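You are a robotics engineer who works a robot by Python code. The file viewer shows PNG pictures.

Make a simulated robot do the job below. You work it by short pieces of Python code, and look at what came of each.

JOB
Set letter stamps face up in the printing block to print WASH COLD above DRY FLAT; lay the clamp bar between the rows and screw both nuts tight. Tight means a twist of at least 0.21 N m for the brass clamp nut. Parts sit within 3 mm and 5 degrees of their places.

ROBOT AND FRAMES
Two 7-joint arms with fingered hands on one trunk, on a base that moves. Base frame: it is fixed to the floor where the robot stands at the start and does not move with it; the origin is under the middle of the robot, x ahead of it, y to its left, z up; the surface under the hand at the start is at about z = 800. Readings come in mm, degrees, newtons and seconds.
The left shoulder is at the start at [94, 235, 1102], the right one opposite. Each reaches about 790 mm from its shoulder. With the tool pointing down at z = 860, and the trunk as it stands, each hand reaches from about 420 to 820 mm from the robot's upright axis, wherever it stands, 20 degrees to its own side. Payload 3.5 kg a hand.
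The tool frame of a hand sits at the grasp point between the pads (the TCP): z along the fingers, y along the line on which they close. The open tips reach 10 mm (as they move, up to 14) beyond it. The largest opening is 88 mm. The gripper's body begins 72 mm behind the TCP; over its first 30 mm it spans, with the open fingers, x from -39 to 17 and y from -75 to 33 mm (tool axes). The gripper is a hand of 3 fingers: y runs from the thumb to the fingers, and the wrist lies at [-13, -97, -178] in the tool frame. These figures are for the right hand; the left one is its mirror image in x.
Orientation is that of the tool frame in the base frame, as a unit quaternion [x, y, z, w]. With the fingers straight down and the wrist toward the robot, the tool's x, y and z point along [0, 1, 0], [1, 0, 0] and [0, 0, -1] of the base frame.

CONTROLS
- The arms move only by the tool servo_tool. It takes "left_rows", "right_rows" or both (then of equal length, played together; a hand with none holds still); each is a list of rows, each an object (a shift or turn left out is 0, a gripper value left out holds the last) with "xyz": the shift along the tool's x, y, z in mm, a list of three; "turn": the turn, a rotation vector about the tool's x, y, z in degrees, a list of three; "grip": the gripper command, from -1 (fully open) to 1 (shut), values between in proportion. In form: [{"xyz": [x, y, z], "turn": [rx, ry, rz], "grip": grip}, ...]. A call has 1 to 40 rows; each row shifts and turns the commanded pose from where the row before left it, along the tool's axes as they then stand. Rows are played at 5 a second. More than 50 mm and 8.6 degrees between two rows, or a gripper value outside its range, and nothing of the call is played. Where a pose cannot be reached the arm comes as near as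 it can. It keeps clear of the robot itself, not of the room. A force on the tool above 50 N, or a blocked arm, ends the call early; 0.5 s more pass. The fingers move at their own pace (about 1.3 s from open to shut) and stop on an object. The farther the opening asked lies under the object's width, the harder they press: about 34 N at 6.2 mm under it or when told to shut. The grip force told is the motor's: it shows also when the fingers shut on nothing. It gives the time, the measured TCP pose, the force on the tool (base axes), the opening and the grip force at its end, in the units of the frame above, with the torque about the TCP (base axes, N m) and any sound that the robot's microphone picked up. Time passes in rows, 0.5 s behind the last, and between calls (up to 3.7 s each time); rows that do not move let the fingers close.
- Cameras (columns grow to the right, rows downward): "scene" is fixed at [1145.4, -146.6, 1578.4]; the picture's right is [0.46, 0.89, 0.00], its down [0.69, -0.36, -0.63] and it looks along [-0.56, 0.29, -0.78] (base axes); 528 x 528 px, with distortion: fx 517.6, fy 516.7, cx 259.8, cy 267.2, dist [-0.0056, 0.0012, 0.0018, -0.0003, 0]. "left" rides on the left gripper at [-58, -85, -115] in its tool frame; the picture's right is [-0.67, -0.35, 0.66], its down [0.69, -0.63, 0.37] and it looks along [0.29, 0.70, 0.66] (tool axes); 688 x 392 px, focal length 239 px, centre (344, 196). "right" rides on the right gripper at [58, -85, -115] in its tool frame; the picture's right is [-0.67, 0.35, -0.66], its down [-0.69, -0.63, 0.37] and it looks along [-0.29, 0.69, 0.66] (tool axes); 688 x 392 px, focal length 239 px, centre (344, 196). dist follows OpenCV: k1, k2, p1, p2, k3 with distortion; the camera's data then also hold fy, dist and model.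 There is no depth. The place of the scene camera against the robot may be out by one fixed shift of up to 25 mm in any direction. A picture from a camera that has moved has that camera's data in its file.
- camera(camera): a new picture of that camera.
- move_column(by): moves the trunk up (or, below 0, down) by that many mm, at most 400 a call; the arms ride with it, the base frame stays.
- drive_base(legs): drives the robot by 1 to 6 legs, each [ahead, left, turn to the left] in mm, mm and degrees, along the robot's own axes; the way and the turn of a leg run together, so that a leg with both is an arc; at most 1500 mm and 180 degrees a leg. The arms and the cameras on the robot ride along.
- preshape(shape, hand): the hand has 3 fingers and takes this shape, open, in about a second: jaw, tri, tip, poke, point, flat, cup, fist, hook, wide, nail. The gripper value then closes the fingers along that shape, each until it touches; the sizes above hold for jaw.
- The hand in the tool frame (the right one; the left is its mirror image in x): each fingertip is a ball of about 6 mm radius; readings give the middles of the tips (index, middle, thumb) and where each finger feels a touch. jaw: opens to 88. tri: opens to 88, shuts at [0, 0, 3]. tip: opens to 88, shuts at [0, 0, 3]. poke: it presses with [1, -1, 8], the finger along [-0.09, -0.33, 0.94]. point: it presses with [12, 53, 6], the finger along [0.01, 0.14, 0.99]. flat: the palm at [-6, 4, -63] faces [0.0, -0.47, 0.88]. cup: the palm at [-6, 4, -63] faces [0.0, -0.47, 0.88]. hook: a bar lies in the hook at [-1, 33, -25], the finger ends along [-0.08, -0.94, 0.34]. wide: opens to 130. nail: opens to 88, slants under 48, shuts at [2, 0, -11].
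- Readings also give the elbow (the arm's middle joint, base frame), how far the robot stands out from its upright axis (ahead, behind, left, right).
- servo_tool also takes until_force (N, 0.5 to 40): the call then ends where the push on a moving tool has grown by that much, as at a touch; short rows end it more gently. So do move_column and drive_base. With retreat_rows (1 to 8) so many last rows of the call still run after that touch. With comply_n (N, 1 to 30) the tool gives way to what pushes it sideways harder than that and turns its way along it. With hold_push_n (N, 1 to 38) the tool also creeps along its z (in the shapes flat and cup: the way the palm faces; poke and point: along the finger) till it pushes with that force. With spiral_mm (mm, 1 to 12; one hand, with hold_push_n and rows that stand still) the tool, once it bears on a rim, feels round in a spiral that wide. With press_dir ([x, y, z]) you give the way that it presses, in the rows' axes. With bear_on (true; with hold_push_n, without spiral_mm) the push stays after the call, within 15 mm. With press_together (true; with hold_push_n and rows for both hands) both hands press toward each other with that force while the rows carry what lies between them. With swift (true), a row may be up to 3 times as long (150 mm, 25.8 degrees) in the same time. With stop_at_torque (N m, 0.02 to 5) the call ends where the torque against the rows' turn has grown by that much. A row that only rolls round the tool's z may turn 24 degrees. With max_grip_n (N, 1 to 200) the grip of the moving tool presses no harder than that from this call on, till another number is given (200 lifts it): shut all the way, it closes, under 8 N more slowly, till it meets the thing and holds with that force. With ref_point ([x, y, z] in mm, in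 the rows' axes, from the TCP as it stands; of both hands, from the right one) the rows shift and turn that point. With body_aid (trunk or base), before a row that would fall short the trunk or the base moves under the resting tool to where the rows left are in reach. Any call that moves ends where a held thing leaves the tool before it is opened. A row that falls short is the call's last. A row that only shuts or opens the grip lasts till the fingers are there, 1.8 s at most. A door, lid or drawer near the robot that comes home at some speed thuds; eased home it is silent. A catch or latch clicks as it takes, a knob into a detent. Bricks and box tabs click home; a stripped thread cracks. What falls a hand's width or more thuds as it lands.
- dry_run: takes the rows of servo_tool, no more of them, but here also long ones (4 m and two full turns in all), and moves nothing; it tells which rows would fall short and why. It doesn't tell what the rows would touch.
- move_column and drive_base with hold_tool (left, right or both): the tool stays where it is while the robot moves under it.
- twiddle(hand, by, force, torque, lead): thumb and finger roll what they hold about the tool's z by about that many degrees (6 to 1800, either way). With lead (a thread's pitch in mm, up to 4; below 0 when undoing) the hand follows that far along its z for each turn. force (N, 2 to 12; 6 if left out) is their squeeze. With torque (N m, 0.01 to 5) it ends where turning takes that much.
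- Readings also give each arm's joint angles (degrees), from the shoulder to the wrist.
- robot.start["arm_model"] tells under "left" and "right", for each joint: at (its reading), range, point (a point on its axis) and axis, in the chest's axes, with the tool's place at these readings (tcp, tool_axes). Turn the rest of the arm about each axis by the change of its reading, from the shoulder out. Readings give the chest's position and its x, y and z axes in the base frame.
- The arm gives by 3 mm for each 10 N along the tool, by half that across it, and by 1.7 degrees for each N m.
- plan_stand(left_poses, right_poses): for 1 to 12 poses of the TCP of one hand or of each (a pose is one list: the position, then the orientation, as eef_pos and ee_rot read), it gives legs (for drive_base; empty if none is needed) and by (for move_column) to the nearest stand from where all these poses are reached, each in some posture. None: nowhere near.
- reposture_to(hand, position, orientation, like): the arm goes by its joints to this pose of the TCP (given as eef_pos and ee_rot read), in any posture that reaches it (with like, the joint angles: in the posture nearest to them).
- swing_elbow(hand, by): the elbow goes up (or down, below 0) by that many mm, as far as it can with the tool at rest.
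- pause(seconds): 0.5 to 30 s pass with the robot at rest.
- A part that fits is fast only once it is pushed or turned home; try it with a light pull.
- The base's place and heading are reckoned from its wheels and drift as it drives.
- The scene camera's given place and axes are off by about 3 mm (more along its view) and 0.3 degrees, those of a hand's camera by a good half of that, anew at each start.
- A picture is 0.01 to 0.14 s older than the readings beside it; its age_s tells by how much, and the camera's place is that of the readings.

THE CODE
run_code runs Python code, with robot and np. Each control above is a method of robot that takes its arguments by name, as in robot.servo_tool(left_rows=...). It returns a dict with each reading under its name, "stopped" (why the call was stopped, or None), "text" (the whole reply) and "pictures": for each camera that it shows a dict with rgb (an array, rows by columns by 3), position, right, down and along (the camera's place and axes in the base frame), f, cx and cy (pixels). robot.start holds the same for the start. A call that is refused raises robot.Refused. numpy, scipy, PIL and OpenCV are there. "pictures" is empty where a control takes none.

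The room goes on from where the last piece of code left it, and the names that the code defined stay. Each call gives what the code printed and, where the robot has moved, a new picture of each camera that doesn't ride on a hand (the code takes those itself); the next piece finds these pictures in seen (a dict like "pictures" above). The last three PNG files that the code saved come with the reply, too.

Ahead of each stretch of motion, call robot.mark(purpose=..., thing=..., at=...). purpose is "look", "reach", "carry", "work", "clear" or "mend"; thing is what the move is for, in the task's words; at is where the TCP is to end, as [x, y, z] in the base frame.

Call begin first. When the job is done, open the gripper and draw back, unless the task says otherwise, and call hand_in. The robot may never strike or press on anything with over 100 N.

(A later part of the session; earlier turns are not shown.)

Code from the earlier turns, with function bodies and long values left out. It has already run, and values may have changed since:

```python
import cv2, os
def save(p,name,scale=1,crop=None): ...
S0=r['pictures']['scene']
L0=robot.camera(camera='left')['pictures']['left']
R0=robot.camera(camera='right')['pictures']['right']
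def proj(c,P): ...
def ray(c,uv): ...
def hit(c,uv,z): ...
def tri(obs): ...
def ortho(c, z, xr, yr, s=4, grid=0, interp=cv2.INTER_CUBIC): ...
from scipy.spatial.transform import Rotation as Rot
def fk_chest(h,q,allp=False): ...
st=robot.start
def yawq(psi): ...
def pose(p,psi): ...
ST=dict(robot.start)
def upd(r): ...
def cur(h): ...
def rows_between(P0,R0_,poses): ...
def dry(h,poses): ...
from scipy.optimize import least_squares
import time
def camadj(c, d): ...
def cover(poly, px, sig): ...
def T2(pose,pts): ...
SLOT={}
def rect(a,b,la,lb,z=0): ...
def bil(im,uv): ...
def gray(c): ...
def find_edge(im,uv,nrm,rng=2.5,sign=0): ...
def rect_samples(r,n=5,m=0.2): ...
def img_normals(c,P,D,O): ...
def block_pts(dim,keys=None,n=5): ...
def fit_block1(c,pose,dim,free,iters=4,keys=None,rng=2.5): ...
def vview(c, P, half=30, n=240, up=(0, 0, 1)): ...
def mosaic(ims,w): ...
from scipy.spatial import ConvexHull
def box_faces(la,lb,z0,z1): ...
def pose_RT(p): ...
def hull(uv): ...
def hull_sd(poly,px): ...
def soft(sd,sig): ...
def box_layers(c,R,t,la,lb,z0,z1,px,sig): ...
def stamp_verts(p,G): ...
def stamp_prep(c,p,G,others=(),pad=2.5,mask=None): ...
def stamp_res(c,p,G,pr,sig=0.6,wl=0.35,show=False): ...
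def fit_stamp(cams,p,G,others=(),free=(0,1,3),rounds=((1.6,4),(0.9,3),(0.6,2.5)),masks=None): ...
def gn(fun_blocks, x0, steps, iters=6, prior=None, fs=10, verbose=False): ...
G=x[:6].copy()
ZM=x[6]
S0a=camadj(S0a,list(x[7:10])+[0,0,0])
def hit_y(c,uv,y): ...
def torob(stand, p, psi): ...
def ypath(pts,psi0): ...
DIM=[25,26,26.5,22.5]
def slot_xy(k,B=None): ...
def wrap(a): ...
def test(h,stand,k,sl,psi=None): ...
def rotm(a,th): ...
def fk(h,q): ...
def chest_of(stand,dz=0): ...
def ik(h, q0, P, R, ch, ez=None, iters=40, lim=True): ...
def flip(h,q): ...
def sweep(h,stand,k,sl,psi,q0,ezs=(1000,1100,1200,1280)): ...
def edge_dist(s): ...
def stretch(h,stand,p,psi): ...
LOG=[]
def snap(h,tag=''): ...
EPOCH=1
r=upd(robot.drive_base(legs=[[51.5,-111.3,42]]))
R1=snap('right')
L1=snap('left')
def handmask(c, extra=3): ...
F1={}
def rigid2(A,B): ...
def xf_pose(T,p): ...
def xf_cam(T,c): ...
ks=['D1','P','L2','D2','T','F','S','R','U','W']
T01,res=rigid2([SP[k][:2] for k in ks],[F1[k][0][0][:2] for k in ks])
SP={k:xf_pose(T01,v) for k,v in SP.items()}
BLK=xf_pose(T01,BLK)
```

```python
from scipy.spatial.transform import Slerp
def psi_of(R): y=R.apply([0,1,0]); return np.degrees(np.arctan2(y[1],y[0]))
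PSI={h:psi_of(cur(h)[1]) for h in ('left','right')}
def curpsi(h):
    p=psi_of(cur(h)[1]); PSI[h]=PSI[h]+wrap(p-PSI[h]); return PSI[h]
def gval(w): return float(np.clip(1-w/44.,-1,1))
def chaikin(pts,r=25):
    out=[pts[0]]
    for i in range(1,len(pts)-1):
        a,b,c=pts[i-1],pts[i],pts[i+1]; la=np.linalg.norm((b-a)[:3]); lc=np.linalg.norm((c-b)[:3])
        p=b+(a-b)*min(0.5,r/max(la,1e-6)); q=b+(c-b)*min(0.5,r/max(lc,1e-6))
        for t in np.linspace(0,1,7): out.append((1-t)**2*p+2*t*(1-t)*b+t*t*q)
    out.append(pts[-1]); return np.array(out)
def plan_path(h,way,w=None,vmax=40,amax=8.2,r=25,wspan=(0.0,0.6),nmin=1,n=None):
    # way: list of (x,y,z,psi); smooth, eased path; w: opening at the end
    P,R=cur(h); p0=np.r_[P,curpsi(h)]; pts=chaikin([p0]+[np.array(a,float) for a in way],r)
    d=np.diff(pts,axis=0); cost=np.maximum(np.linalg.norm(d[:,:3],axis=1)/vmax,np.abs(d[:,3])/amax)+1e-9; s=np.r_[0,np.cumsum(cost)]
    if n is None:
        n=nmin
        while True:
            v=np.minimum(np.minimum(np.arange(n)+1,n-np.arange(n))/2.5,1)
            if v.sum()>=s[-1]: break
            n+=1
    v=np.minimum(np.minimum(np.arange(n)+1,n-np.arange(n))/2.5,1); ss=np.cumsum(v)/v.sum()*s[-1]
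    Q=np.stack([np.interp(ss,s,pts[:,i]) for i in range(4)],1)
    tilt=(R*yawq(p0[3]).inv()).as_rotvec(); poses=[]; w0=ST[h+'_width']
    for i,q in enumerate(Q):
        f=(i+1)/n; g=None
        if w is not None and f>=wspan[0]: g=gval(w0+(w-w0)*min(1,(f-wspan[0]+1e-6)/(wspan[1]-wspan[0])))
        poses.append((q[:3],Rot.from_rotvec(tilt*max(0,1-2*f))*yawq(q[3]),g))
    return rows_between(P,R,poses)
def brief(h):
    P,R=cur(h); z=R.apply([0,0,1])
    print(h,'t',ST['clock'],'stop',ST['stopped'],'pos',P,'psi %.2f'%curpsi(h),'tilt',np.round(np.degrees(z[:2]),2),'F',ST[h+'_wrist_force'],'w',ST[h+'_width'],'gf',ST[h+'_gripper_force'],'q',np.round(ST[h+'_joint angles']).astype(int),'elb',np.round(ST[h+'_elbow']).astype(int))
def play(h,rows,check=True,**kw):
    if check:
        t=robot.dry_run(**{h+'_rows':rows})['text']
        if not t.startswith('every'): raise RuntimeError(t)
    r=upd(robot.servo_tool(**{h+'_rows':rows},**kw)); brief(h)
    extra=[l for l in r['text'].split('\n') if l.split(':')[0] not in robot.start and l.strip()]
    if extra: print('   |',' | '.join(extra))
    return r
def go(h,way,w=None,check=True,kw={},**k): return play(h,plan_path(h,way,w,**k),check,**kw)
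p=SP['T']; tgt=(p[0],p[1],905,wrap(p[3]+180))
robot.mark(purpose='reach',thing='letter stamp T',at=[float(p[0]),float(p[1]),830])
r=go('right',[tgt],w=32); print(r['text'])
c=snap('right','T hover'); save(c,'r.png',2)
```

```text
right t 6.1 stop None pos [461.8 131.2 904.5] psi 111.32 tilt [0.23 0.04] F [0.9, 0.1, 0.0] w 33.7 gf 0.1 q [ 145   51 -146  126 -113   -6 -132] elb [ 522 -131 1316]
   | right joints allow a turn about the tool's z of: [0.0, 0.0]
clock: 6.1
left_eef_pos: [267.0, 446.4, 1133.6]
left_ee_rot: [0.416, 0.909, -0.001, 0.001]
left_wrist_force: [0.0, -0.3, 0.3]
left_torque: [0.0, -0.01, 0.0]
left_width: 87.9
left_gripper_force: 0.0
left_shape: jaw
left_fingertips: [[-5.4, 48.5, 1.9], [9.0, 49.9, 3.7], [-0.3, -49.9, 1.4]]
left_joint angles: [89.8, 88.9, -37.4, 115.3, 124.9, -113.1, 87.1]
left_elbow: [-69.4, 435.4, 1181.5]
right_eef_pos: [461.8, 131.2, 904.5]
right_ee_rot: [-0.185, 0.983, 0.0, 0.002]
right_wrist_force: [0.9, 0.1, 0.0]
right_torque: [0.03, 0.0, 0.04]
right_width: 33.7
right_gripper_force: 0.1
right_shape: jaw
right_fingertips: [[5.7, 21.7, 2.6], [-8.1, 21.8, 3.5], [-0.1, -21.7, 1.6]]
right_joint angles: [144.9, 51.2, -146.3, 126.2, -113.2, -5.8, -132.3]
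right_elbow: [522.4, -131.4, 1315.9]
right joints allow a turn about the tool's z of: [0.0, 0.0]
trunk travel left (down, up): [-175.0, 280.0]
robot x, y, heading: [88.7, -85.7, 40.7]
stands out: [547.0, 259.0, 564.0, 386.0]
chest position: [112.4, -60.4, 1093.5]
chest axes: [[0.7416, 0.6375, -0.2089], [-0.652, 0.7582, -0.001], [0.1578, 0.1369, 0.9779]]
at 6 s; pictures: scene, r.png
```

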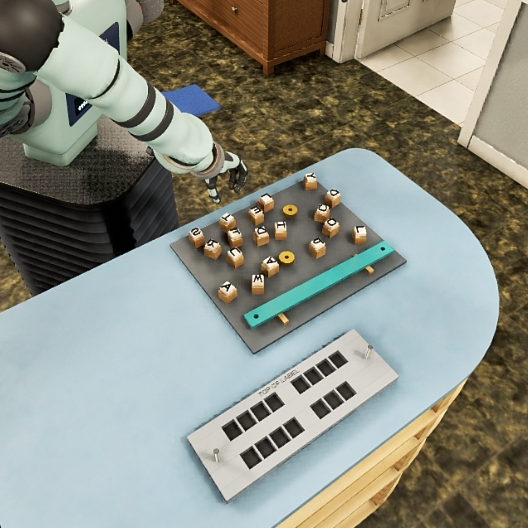

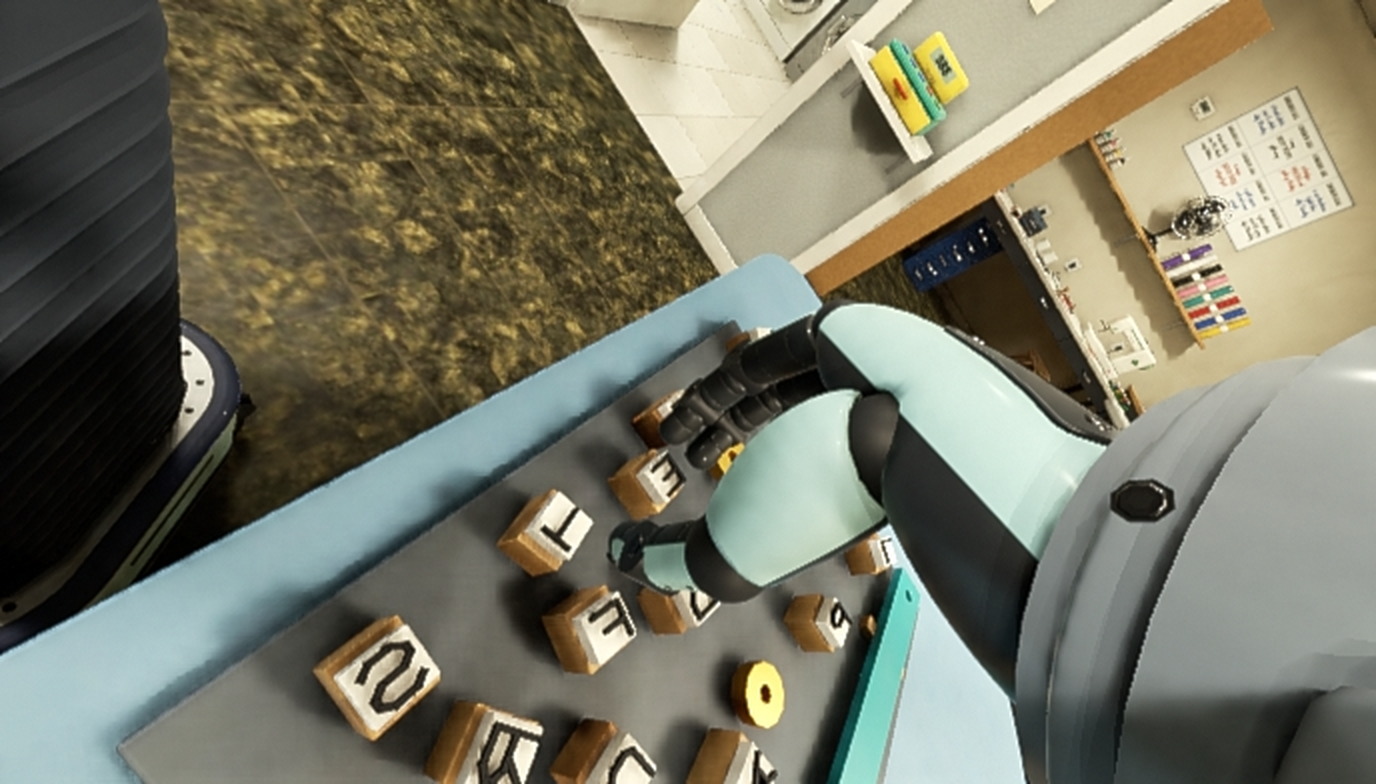

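```python
R2=c
def tool2w(c,p): return c['tcp']+c['R'].apply(p)
def draw(c,polys=(),pts=(),crop=None,s=4,col=(255,0,0)):
    x0,y0,x1,y1=crop or (0,0,c['rgb'].shape[1],c['rgb'].shape[0])
    im=cv2.resize(c['rgb'][y0:y1,x0:x1],None,fx=s,fy=s,interpolation=cv2.INTER_CUBIC)
    f=lambda P:np.round(((proj(c,P)-[x0,y0]+.5)*s-.5)*16).astype(np.int32)
    for pl in polys: cv2.polylines(im,[f(pl)],True,col,1,cv2.LINE_AA,4)
    for p in pts: cv2.circle(im,tuple(int(v) for v in f(np.array(p))),40,(0,255,0),-1,cv2.LINE_AA,4)
    return im
def stamp_polys(c,p,G):
    R,t=pose_RT(p); out=[]
    for b in (box_faces(G[0],G[1],0,G[2]),box_faces(G[3],G[4],G[2],G[2]+G[5])):
        for f,n in b:
            fw=f@R.T+t
            if (R@n)@(c['position']-fw[0])>0: out.append(fw)
    return out
def ball(c,P,r=6):
    a=P-c['position']; a/=np.linalg.norm(a); u=np.cross(a,[0.3,0.5,0.8]); u/=np.linalg.norm(u); v=np.cross(a,u); t=np.linspace(0,2*np.pi,24,endpoint=False)
    return P+r*(np.cos(t)[:,None]*u+np.sin(t)[:,None]*v)
pol=sum([stamp_polys(c,SP[k],G) for k in ('T','F','S','E','R')],[])+[ball(c,tool2w(c,t)) for t in c['tips']]
save(draw(c,pol,crop=(150,170,420,392),s=5),'r.png')
Sx=xf_cam(T01,camadj(seen['scene'],list(S0a['position']-S0['position'])+[0,0,0]))
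save(draw(Sx,[ball(Sx,tool2w(c,t)) for t in c['tips']],crop=(170,130,280,230),s=9),'s.png')
def hit_tool_x(c,uv,x):
    o=c['R'].inv().apply(c['position']-c['tcp']); d=c['R'].inv().apply(ray(c,np.array(uv,float))); return o+d*(x-o[0])/d[0]
for uv in [(312,273),(322,274),(333,282),(355,277)]: print('thumb',[np.round(hit_tool_x(c,uv,x)) for x in (0,5)])
for uv in [(339,212),(352,198),(368,186),(405,168)]: print('index',np.round(hit_tool_x(c,uv,5.7)))
```

```text
thumb [array([  0., -24.,   5.]), array([  5., -29.,  -5.])]
thumb [array([  0., -27.,  -7.]), array([  5., -32., -16.])]
thumb [array([  0., -34., -20.]), array([  5., -38., -29.])]
thumb [array([  0., -34., -36.]), array([  5., -38., -43.])]
index [ 6. 20. -0.]
index [ 6. 31. -8.]
index [  6.  36. -22.]
index [  6.  33. -53.]
at 6 s; pictures: r.png, s.png
```

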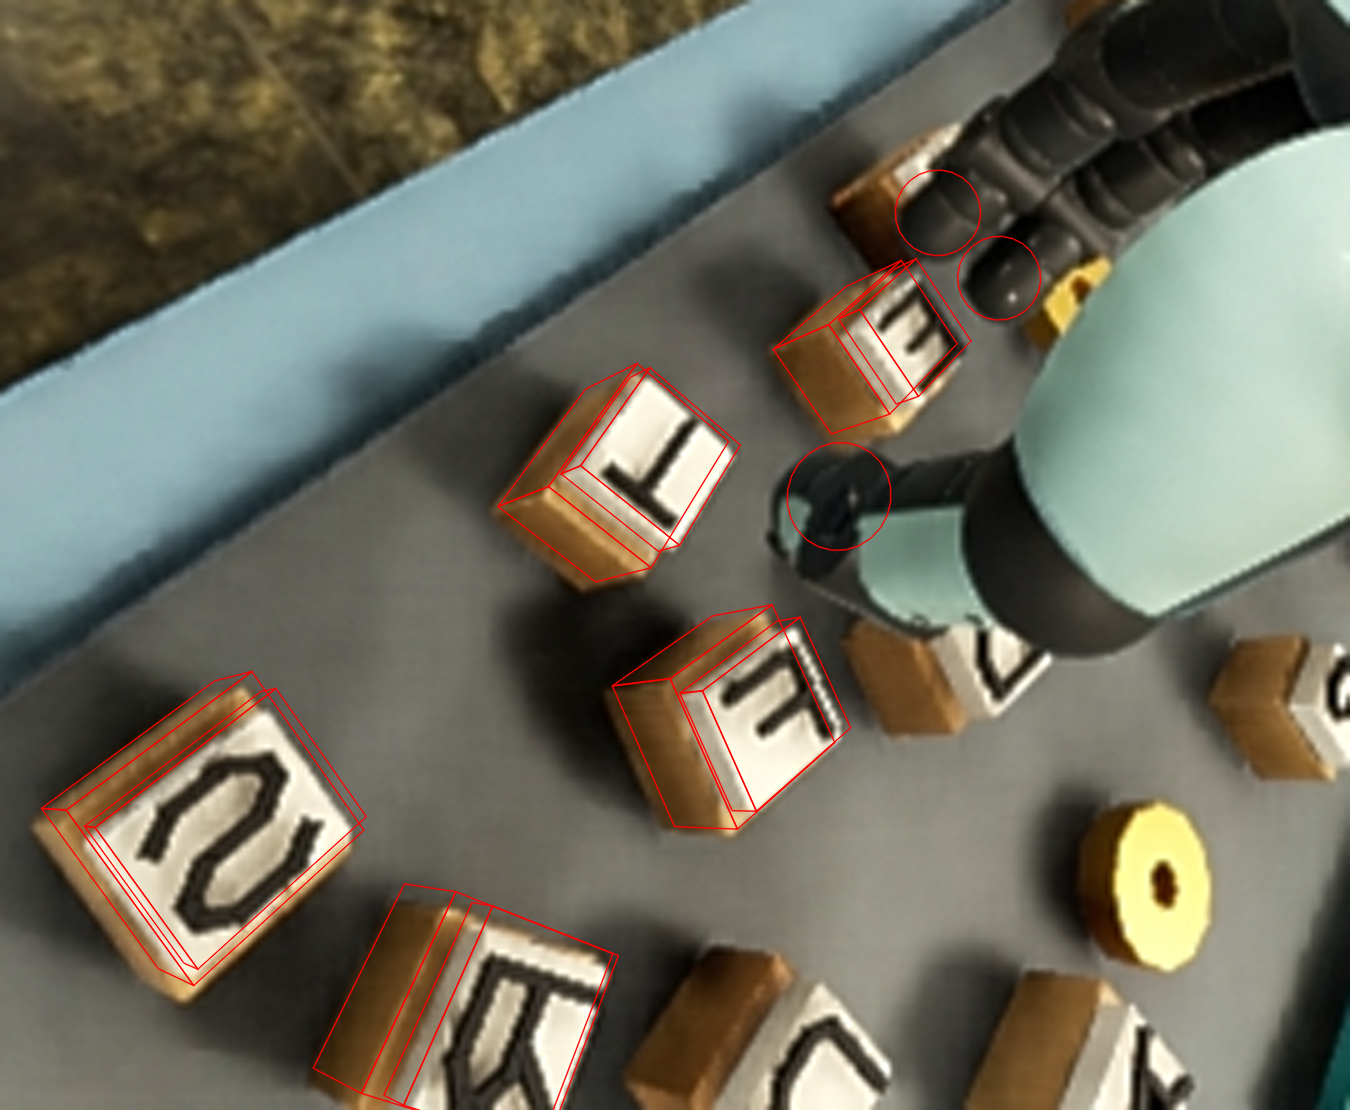

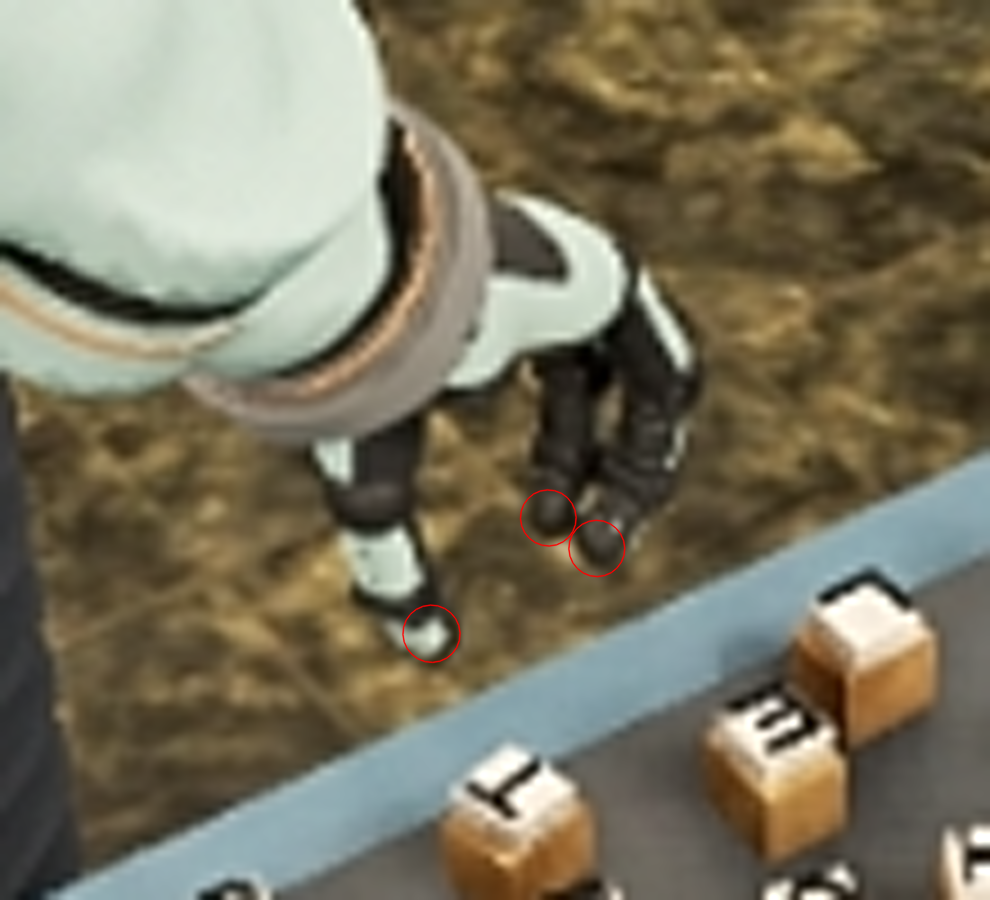

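```python
Sx['tcp']=R2['tcp']; Sx['R']=R2['R']
def planeview(c,x,yr=(-70,70),zr=(-70,20),s=8):
    ys=yr[0]+(np.arange((yr[1]-yr[0])*s)+.5)/s; zs=zr[0]+(np.arange((zr[1]-zr[0])*s)+.5)/s
    Z,Y=np.meshgrid(zs,ys,indexing='ij'); P=np.stack([np.full_like(Y,x),Y,Z],-1).reshape(-1,3)
    uv=proj(c,tool2w(c,P)).reshape(Y.shape+(2,)).astype(np.float32); im=cv2.remap(c['rgb'],uv[...,0],uv[...,1],cv2.INTER_CUBIC)
    im=(255*(im/255.)**0.6).astype(np.uint8)
    for y in range(yr[0],yr[1],10):
        for z in range(zr[0],zr[1],10): cv2.circle(im,(int((y-yr[0])*s),int((z-zr[0])*s)),2,(255,0,0) if y and z else (0,0,255),-1)
    return im
save(planeview(Sx,5.7),'s.png'); save(planeview(R2,5.7),'r.png'); save(planeview(R2,0),'l.png')
```

```text
at 6 s; pictures: s.png, r.png, l.png
```

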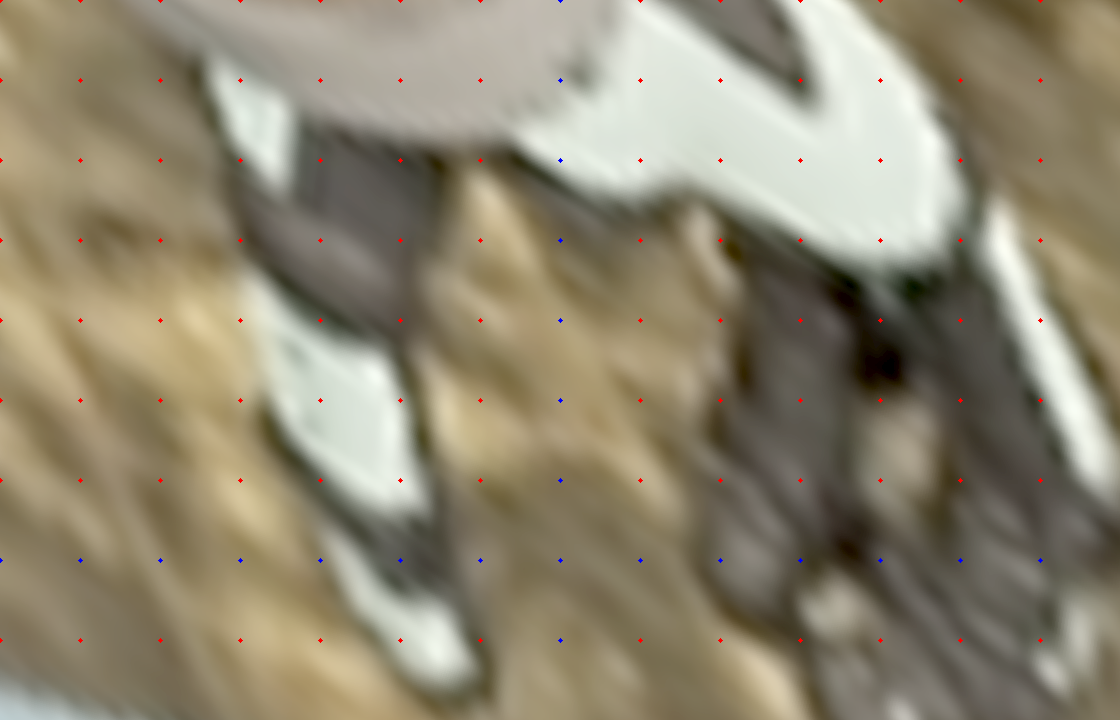

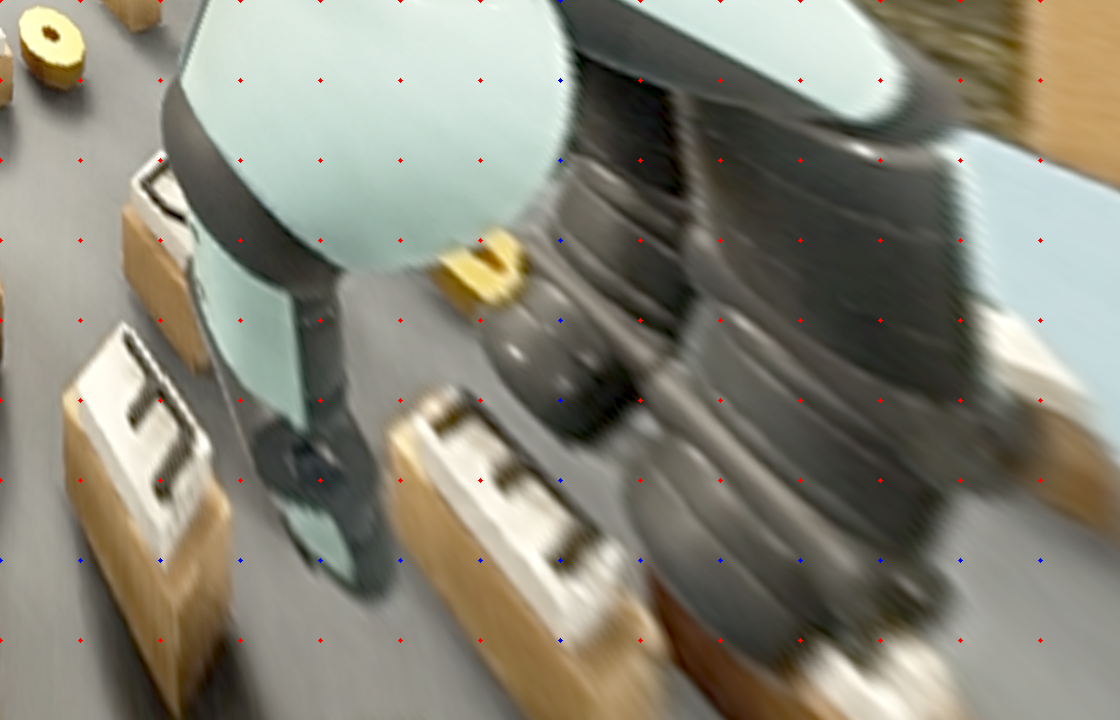

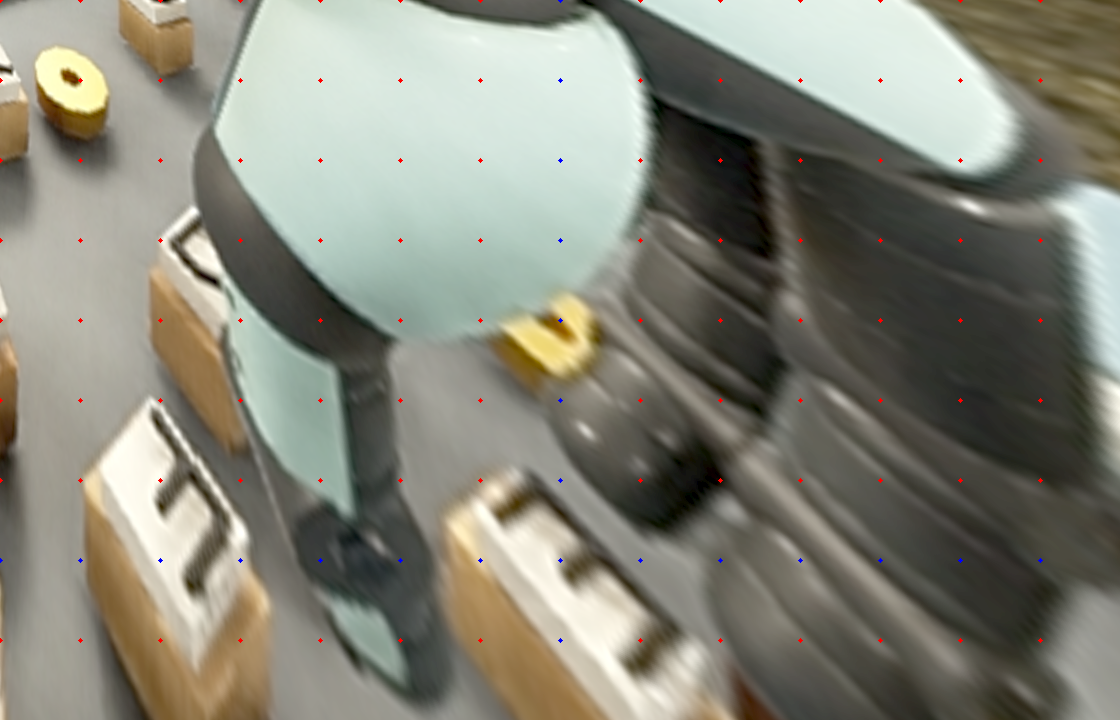

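```python
HE={'right':np.zeros(6),'left':np.zeros(6)}
def cal(c,he=None):
    he=HE[c['hand']] if he is None else he
    return camadj(c,np.r_[c['R'].apply(he[:3]),c['R'].apply(he[3:])])
def hand_mask(c,grow=2.5):
    H,W=c['rgb'].shape[:2]; m=np.zeros((H,W),np.uint8)
    poly=np.array([(688,160),(555,205),(430,145),(405,150),(400,190),(375,208),(345,255),(340,285),(365,305),(445,268),(505,360),(505,392),(688,392)])
    if c['hand']=='left': poly[:,0]=688-poly[:,0]
    cv2.fillPoly(m,[poly],1)
    for i,t in enumerate(c['tips']):
        sx=1 if c['hand']=='right' else -1
        base=np.array([t[0],30,-58]) if i<2 else np.array([0,-33,-36])
        o=np.clip((50-abs(t[1]))/28,0,1.3)
        mid=t+(np.array([0,10.3*o,-10]) if i<2 else np.array([0,-6*o+2*(1-o),-13]))
        mid2=t+(np.array([0,17*o-3*(1-o),-27]) if i<2 else np.array([0,-9*o+8*(1-o),-27]))
        ch=[t,mid,mid2,base]; rr=[6.3,7,7.5,8] if i<2 else [7,8,9,10]
        for j in range(3):
            pts=np.concatenate([proj(c,ball(c,tool2w(c,ch[j+a]),rr[j+a])) for a in (0,1)])
            cv2.fillConvexPoly(m,np.round(hull(pts)).astype(np.int32),1)
    g=int(grow); return cv2.dilate(m,np.ones((2*g+1,)*2,np.uint8))>0
ONMAT=list(SP)
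def vis_frac(c,p,mask,oth):
    V=stamp_verts(p,G)
    if ((V-c['position'])@c['along']).min()<30: return 0
    pr=stamp_prep(c,p,G,oth,0.01,mask)
    if pr is None: return 0
    return len(pr['px'])/ConvexHull(proj(c,V)).volume
m2=hand_mask(R2); im=R2['rgb'].copy(); im[m2]=(im[m2]*0.5+[120,0,0]).astype(np.uint8); save(im,'r.png',2)
ks=['T','F','S','E','P']
for k in ks: print(k,vis_frac(R2,SP[k],m2,[SP[j] for j in SP if j!=k]))
x=np.concatenate([G,*[fit_stamp([R2],SP[k],G,[SP[j] for j in SP if j!=k],masks=[m2])[0][[0,1,3]] for k in ks],[0.6]])
for rnd in range(2):
    blocks=[]
    for i,k in enumerate(ks):
        j=6+3*i; p=np.array([x[j],x[j+1],ZM,x[j+2]]); pr=stamp_prep(R2,p,x[:6],[SP[o] for o in SP if o!=k],3,m2)
        def fn(x,j=j,pr=pr): return stamp_res(R2,np.array([x[j],x[j+1],ZM,x[j+2]]),x[:6],pr,x[-1])
        blocks.append((fn,list(range(6))+[j,j+1,j+2,len(x)-1]))
    x=gn(blocks,x,np.full(len(x),0.03),6)
    print(np.round(x,2))
save(draw(R2,sum([stamp_polys(R2,[x[6+3*i],x[7+3*i],ZM,x[8+3*i]],x[:6]) for i in range(5)],[]),crop=(150,200,350,392),s=6),'s.png')
```

```text
T 0.9991919941222724
F 1.0019156335476007
S 1.0000254500570065
E 0.9491341287755104
P 1.0013919770146953
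[ 25.86  21.9   20.15  20.12  20.73   6.32 463.02 128.59 -70.45 506.83
 124.01 175.   469.94  57.88   3.83 472.17 190.39  98.76 608.45 253.34
 -83.67   1.24]
[ 25.85  21.92  20.05  20.35  20.88   6.05 463.05 128.56 -70.49 506.78
 124.01 175.21 469.93  57.89   3.82 472.09 190.39  98.78 608.45 253.38
 -83.94   1.28]
at 6 s; pictures: r.png, s.png
```

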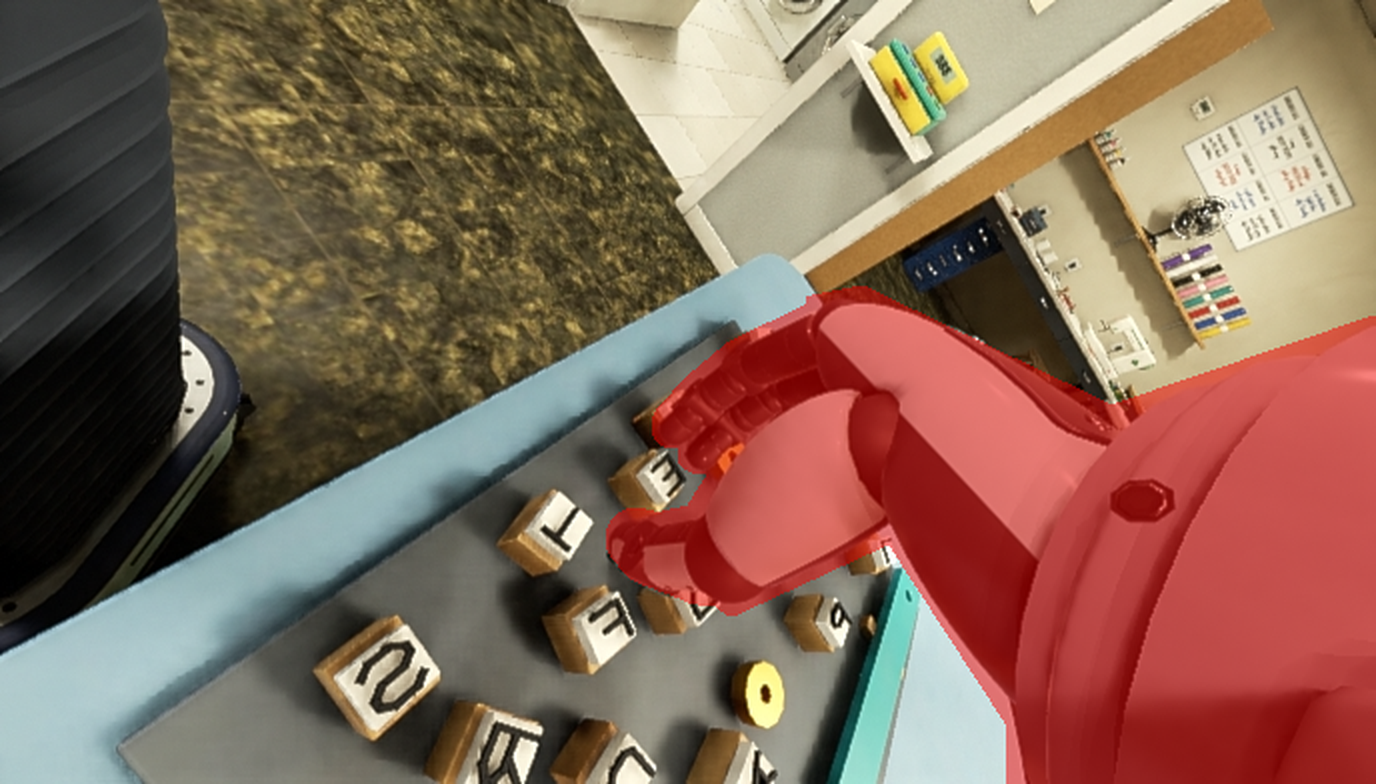

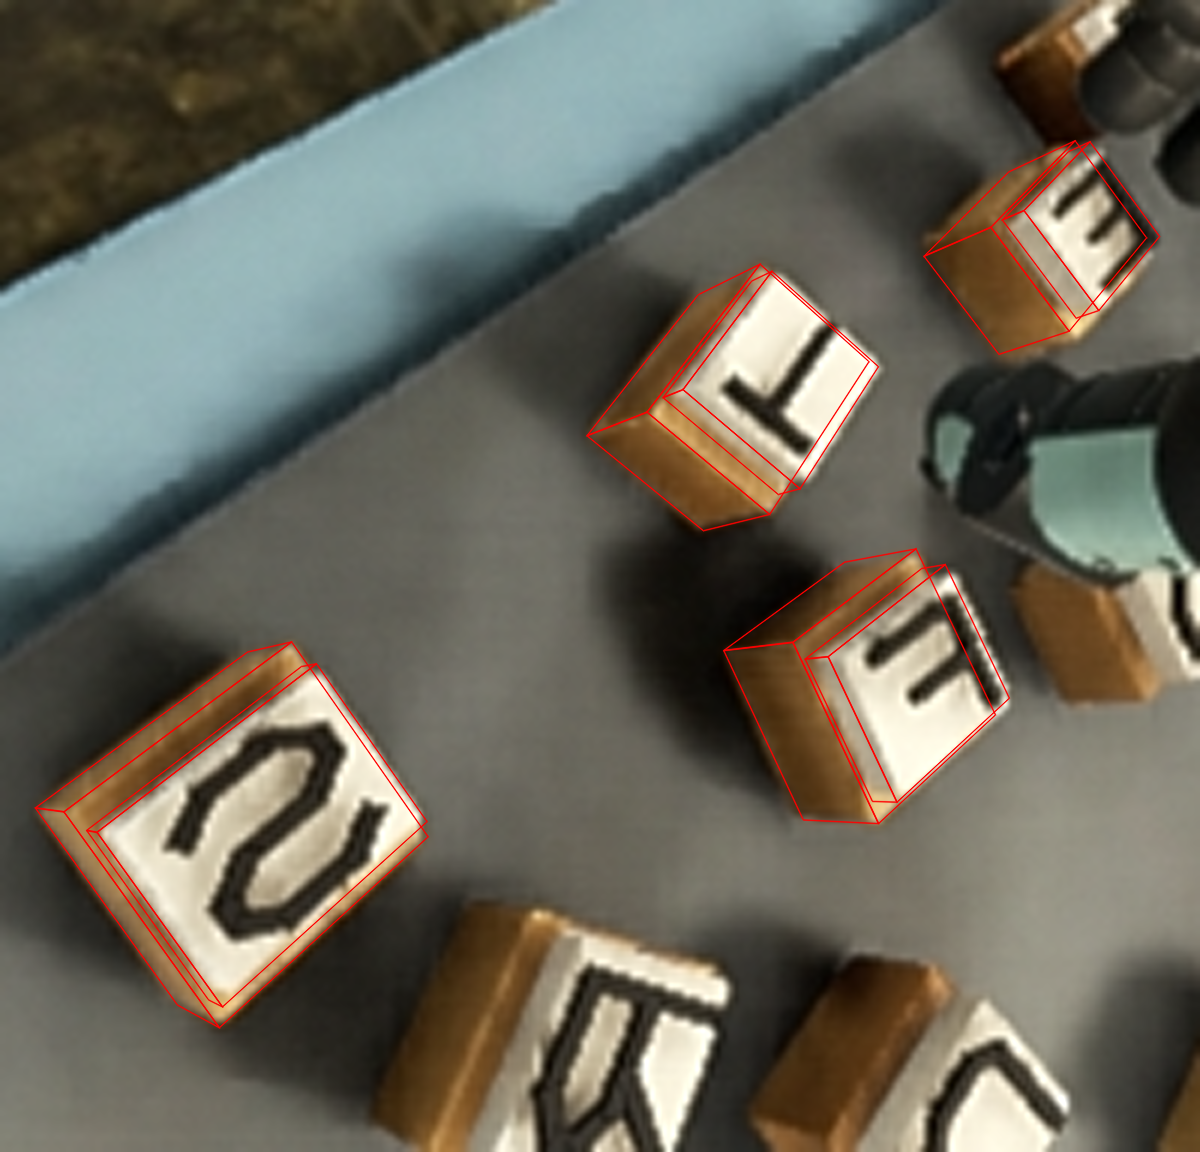

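```python
G=np.array([26,22,20,20.2,20.6,6.])
for c_,h in ((L0,'left'),(R0,'right')):
    c_['tcp']=np.array(st[h+'_eef_pos']); c_['R']=Rot.from_quat(st[h+'_ee_rot']); c_['hand']=h; c_['epoch']=0; c_['tips']=np.array(st[h+'_fingertips']); c_['tag']='start'
EP={0:T01.copy(),1:np.zeros(4)}   # epoch frame -> current frame
def cw(c,he=None,ep=None):
    return xf_cam(EP[c['epoch']] if ep is None else ep,cal(c,he))
FILLED={}   # slot -> stamp
def seated_pose(sl):
    return np.r_[slot_xy(sl),BLK[2]-DEPTH,BLK[3]+180]
DEPTH=10
def occl_mask(c,cc,poses,grow=1):
    m=np.zeros(c['rgb'].shape[:2],np.uint8)
    for p in poses:
        V=stamp_verts(p,G)
        if ((V-cc['position'])@cc['along']).min()>10: cv2.fillConvexPoly(m,np.round(hull(proj(cc,V))).astype(np.int32),1)
    return cv2.dilate(m,np.ones((2*grow+1,)*2,np.uint8))>0
def inimg(c,uv,b=3): H,W=c['rgb'].shape[:2]; return (uv[...,0]>b)&(uv[...,0]<W-1-b)&(uv[...,1]>b)&(uv[...,1]<H-1-b)
def at_mask(m,uv): H,W=m.shape; return m[np.clip(np.round(uv[...,1]).astype(int),0,H-1),np.clip(np.round(uv[...,0]).astype(int),0,W-1)]
def fit_pocket(cc,k,mask,g):
    p=np.r_[slot_xy(k),BLK[2],BLK[3],DIM[2],DIM[3]]; z=[0,0,0,p[3]]
    if (p[:3]-cc['position'])@cc['along']<30: return None
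    for it in range(3):
        P,D,O=rect_samples(rect(0,0,p[4],p[5]),9,0.15); uv,n=img_normals(cc,T2(p,P),T2(z,D),T2(z,O))
        off,m,ok=find_edge(g,uv,n,3 if it==0 else 1.5,1); ok&=(m>15)&inimg(cc,uv)&~at_mask(mask,uv)
        if ok.reshape(4,9).sum(1).min()<4: return None
        tgt=uv+off[:,None]*n
        def f(x):
            q=p.copy(); q[[0,1,4,5]]=x; return np.sum((proj(cc,T2(q,rect_samples(rect(0,0,q[4],q[5]),9,0.15)[0]))-tgt)*n,1)[ok]
        s=least_squares(f,p[[0,1,4,5]],loss='soft_l1',f_scale=0.2); p[[0,1,4,5]]=s.x
    if np.std(s.fun)>0.35: return None
    return p
def measure(c,held=None,stamps=True,verbose=False,keys=None):
    cc=cw(c); m=hand_mask(c); obs=[]
    if held is not None: m=m|occl_mask(c,cc,[held],3)
    if stamps:
        for k in (keys or ONMAT):
            oth=[SP[j] for j in ONMAT if j!=k]
            if vis_frac(cc,SP[k],m,oth)<0.88: continue
            p,e=fit_stamp([cc],SP[k],G,oth,masks=[m],rounds=((1.6,4),(0.9,3)))
            if p is None or np.linalg.norm(p[:2]-SP[k][:2])>5 or abs(p[3]-SP[k][3])>10: continue
            d=np.linalg.norm(p[:3]-cc['position'])
            obs.append(('s',k,proj(cc,p[:3]+[0,0,14]),p[3]-EP[c['epoch']][3],d))
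            if verbose: print('  ',k,np.round((p-SP[k])[[0,1,3]],2),round(e,1),round(d))
    g=gray(c); m2=m|occl_mask(c,cc,[seated_pose(s) for s in FILLED],2)
    for k in SLOT:
        if k in FILLED: continue
        p=fit_pocket(cc,k,m2,g)
        if p is not None and np.linalg.norm(p[:2]-slot_xy(k))<5:
            obs.append(('p',k,proj(cc,p[:3]),0,np.linalg.norm(p[:3]-cc['position'])))
            if verbose: print('  ',k,np.round(p[:2]-slot_xy(k),2),np.round(p[4:],2),round(obs[-1][4]))
    c['obs']=obs; return obs
PICS=[]
def bundle(verbose=True):
    global ZM,BLK
    pics=[c for c in PICS if c['obs']]; ks=sorted({o[1] for c in pics for o in c['obs'] if o[0]=='s'}); eps=[e for e in EP if e!=EPOCH]
    x0=np.r_[HE['right'],HE['left'],ZM,BLK,DIM[0],DIM[1],np.concatenate([EP[e][[0,1,3]] for e in eps]),np.concatenate([SP[k][:2] for k in ks]),np.zeros(6*len(pics))]
    o_e=19; o_s=o_e+3*len(eps); o_p=o_s+2*len(ks)
    def cam(x,i):
        c=pics[i]; he=x[0:6] if c['hand']=='right' else x[6:12]
        if c['epoch']==EPOCH: ep=np.zeros(4)
        else: j=o_e+3*eps.index(c['epoch']); ep=np.array([x[j],x[j+1],0,x[j+2]])
        return camadj(cw(c,he,ep),x[o_p+6*i:o_p+6*i+6])
    blocks=[]
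    for i,c in enumerate(pics):
        uv=np.array([o[2] for o in c['obs']]); sg=np.array([(0.3 if o[0]=='s' else 0.15)*(1+ (150/o[4])**2)**.5 for o in c['obs']])
        def fn(x,i=i,c=c,uv=uv,sg=sg):
            P=[np.r_[x[o_s+2*ks.index(o[1]):o_s+2*ks.index(o[1])+2],x[12]+14] if o[0]=='s' else T2(x[13:17],[SLOT[o[1]][0]*x[17],SLOT[o[1]][1]*x[18],0]) for o in c['obs']]
            return ((proj(cam(x,i),np.array(P))-uv)/sg[:,None]).ravel()
        idx=list(range(0,6) if c['hand']=='right' else range(6,12))+list(range(o_p+6*i,o_p+6*i+6))
        if c['epoch']!=EPOCH: j=o_e+3*eps.index(c['epoch']); idx+=[j,j+1,j+2]
        if any(o[0]=='p' for o in c['obs']): idx+=list(range(13,19))
        if any(o[0]=='s' for o in c['obs']): idx+=[12]+[o_s+2*ks.index(o[1])+a for o in c['obs'] if o[0]=='s' for a in (0,1)]
        blocks.append((fn,idx))
    pm=x0.copy(); pw=np.full(len(x0),1e-4); pm[:12]=0; pw[:12]=1/np.array([1.3,1.3,1.3,.15,.15,.15]*2)**2; pm[17:19]=[25,26]; pw[17:19]=1/np.array([.3,.2])**2
    pw[o_p:]=1/np.tile([.25,.25,.25,.06,.06,.06],len(pics))**2
    x=gn(blocks,x0,np.full(len(x0),0.01),4,prior=(pm,pw),fs=2)
    HE['right']=x[:6].copy(); HE['left']=x[6:12].copy(); ZM=x[12]; BLK=x[13:17].copy(); DIM[0],DIM[1]=x[17:19]
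    for a,e in enumerate(eps): EP[e]=np.array([x[o_e+3*a],x[o_e+3*a+1],0,x[o_e+3*a+2]])
    for a,k in enumerate(ks):
        ys=[(o[3]+EP[c['epoch']][3],1/o[4]**3) for c in pics for o in c['obs'] if o[0]=='s' and o[1]==k]
        SP[k]=np.r_[x[o_s+2*a:o_s+2*a+2],ZM,np.average([y[0] for y in ys],weights=[y[1] for y in ys])]
    for i,c in enumerate(pics): c['adj']=x[o_p+6*i:o_p+6*i+6].copy()
    if verbose:
        print('HE r',np.round(x[:6],2),'l',np.round(x[6:12],2),'ZM %.2f'%ZM,'BLK',np.round(BLK,2),'DIM',np.round(DIM,2))
        for i,c in list(enumerate(pics))[-int(verbose if verbose is not True else 6):]: print('  ',c['hand'],c['tag'],len(c['obs']),'rms %.2f'%np.sqrt(np.mean(blocks[i][0](x)**2)),np.round(c['adj'],2))
t=time.time()
for c_ in (L0,R0,L1,R1,R2): measure(c_); PICS.append(c_)
bundle(); print(time.time()-t); print(np.round(SP['T'],2),EP)
```

```text
HE r [-1.55  0.02 -0.82  0.    0.   -0.15] l [-1.24  1.59  0.83 -0.   -0.04  0.05] ZM 812.82 BLK [863.95  51.49 823.01   6.43] DIM [25.07 25.9  26.5  22.5 ]
   left start 26 rms 0.66 [ 0.05 -0.06 -0.04 -0.    0.   -0.02]
   right start 18 rms 1.16 [-0.05  0.06  0.06  0.01 -0.02  0.04]
   left  5 rms 0.57 [-0.    0.01  0.01  0.   -0.    0.01]
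   right  20 rms 1.03 [ 0.03 -0.11  0.11 -0.03 -0.02 -0.03]
   right T hover 6 rms 0.89 [-0.03  0.1  -0.14 -0.03  0.03  0.02]
18.6087646484375
[463.99 129.22 812.82 -70.44] {0: array([ 3.48222637,  2.92294952,  0.        , -1.40866334]), 1: array([0., 0., 0., 0.])}
at 6 s; pictures: none, as the robot has not moved
```

```python
def grasp_xy(k,psi,dx=0,dy=0,h='right'):
    ox=(-1.0 if h=='right' else 1.0)+dx
    return SP[k][:2]-yawq(psi).apply([ox,dy,0])[:2]
psi=wrap(SP['T'][3]+180); g_=grasp_xy('T',psi)
r=go('right',[(*g_,866,psi)],vmax=25)
c=snap('right','T low'); measure(c,verbose=True); PICS.append(c); bundle(3)
print(np.round(SP['T'],2),np.round(c['R'].inv().apply(SP['T'][:3]-c['tcp']),2))
cc=cw(c); save(draw(cc,sum([stamp_polys(cc,SP[k],G) for k in ('T','F','S','E')],[])+[ball(cc,tool2w(c,t)) for t in c['tips']],crop=(170,170,420,392),s=5),'r.png')
```

```text
right t 8.0 stop None pos [464.1 126.3 866. ] psi 109.58 tilt [-0.21 -0.15] F [0.1, 0.2, -0.4] w 33.7 gf 0.0 q [ 129   59 -133  126 -120    8 -139] elb [ 571 -150 1256]
   | right joints allow a turn about the tool's z of: [360.0, -10.0]
   P [ 0.66 -0.15 -9.25] 10.1 328
   S [-0.48 -0.81  0.37] 6.4 176
HE r [-1.92  0.2  -0.85  0.04  0.03 -0.16] l [-1.5   1.7   0.82  0.02 -0.04  0.05] ZM 812.91 BLK [863.87  51.14 822.92   6.4 ] DIM [25.06 25.89 26.5  22.5 ]
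   right  20 rms 1.02 [ 0.03 -0.13  0.13 -0.04 -0.03 -0.05]
   right T hover 6 rms 0.82 [-0.12 -0.1  -0.13 -0.05  0.03  0.  ]
   right T low 2 rms 0.72 [ 0.09  0.22 -0.03  0.01  0.    0.03]
[464.07 128.96 812.91 -70.44] [-1.09  2.58 53.08]
at 8 s; pictures: scene, r.png
```

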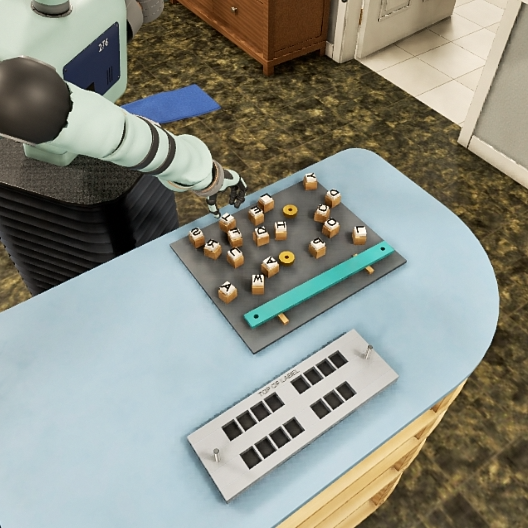

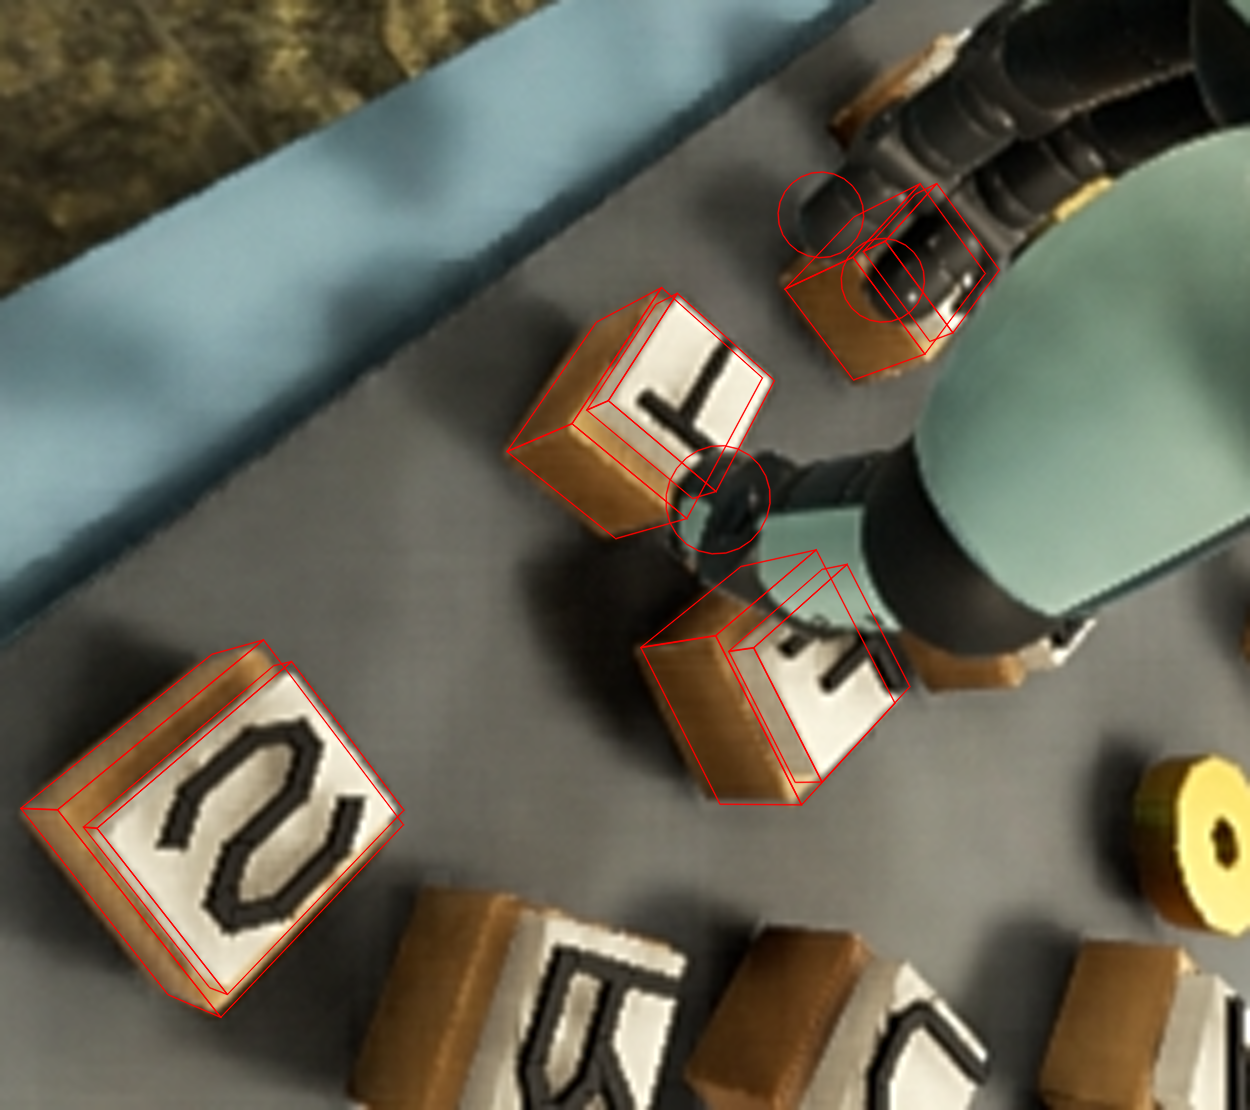

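```python
KEYF='%s fingertips at the last pose, as now bent (base frame)'
def cmd_probe(h,n=6):
    P,R=cur(h); tips=np.array(ST[h+'_fingertips']); acc=[]
    for i in range(n):
        d=np.full(3,(i+.5)/n)
        r=robot.dry_run(**{h+'_rows':[{'xyz':[float(v) for v in R.inv().apply(d)]}]})
        acc.append(np.array(r[KEYF%h])-d-(P+R.apply(tips)))
    return np.mean(acc,0)
t=time.time(); print(np.round(cmd_probe('right',10),2),time.time()-t); print(np.round(cmd_probe('left',10),2))
print(g_)
for i in range(3):
    r=robot.camera(camera='right'); print(r['text'],r['taken'],r['pictures']['right']['position'])
```

```text
[[ 0.55  0.77 -0.1 ]
 [ 0.69  0.76  0.76]
 [-0.06 -0.08 -0.23]] 1.2475826740264893
[[-0.24 -1.11  1.63]
 [-0.28 -1.72  2.47]
 [-0.63 -1.55  2.15]]
[463.04293454 128.88756187]
taken  [438.3  27.2 982.7]
taken  [438.3  27.2 982.7]
taken  [438.3  27.2 982.7]
at 8 s; pictures: scene
```

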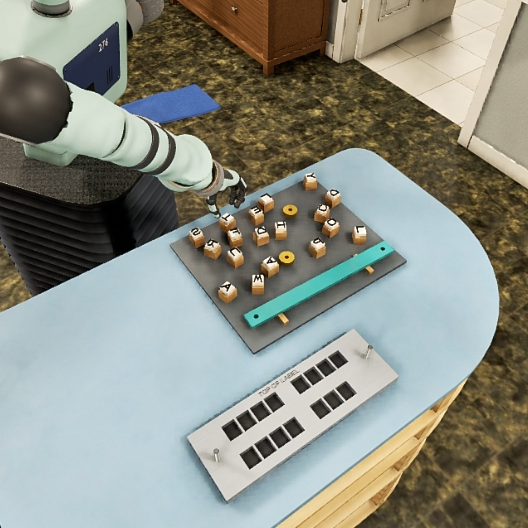

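```python
g_=grasp_xy('T',109.6); g_=g_+yawq(109.6).apply([0.6,0,0])[:2]
r=go('right',[(*g_,856,109.6),(*g_,831,109.6)],vmax=12,r=6,kw=dict(until_force=4))
c=snap('right','T open'); print(np.round(c['R'].inv().apply(SP['T'][:3]-c['tcp']),2),ST['right_fingertips'])
cc=cw(c); save(draw(cc,sum([stamp_polys(cc,SP[k],G) for k in ('T','F','S','E')],[])+[ball(cc,tool2w(c,t)) for t in c['tips']],crop=(170,170,420,392),s=5),'r.png')
```

```text
right t 9.8 stop None pos [462.1 128.3 830.8] psi 109.45 tilt [-0.13  0.09] F [0.8, 0.6, 0.1] w 33.7 gf 0.0 q [ 116   60 -124  125 -132   16 -138] elb [ 592 -154 1202]
   | right joints allow a turn about the tool's z of: [40.0, -10.0]
[-2.1  -0.08 17.88] [[5.7, 21.7, 2.6], [-8.1, 21.8, 3.5], [-0.1, -21.7, 1.6]]
at 10 s; pictures: scene, r.png
```

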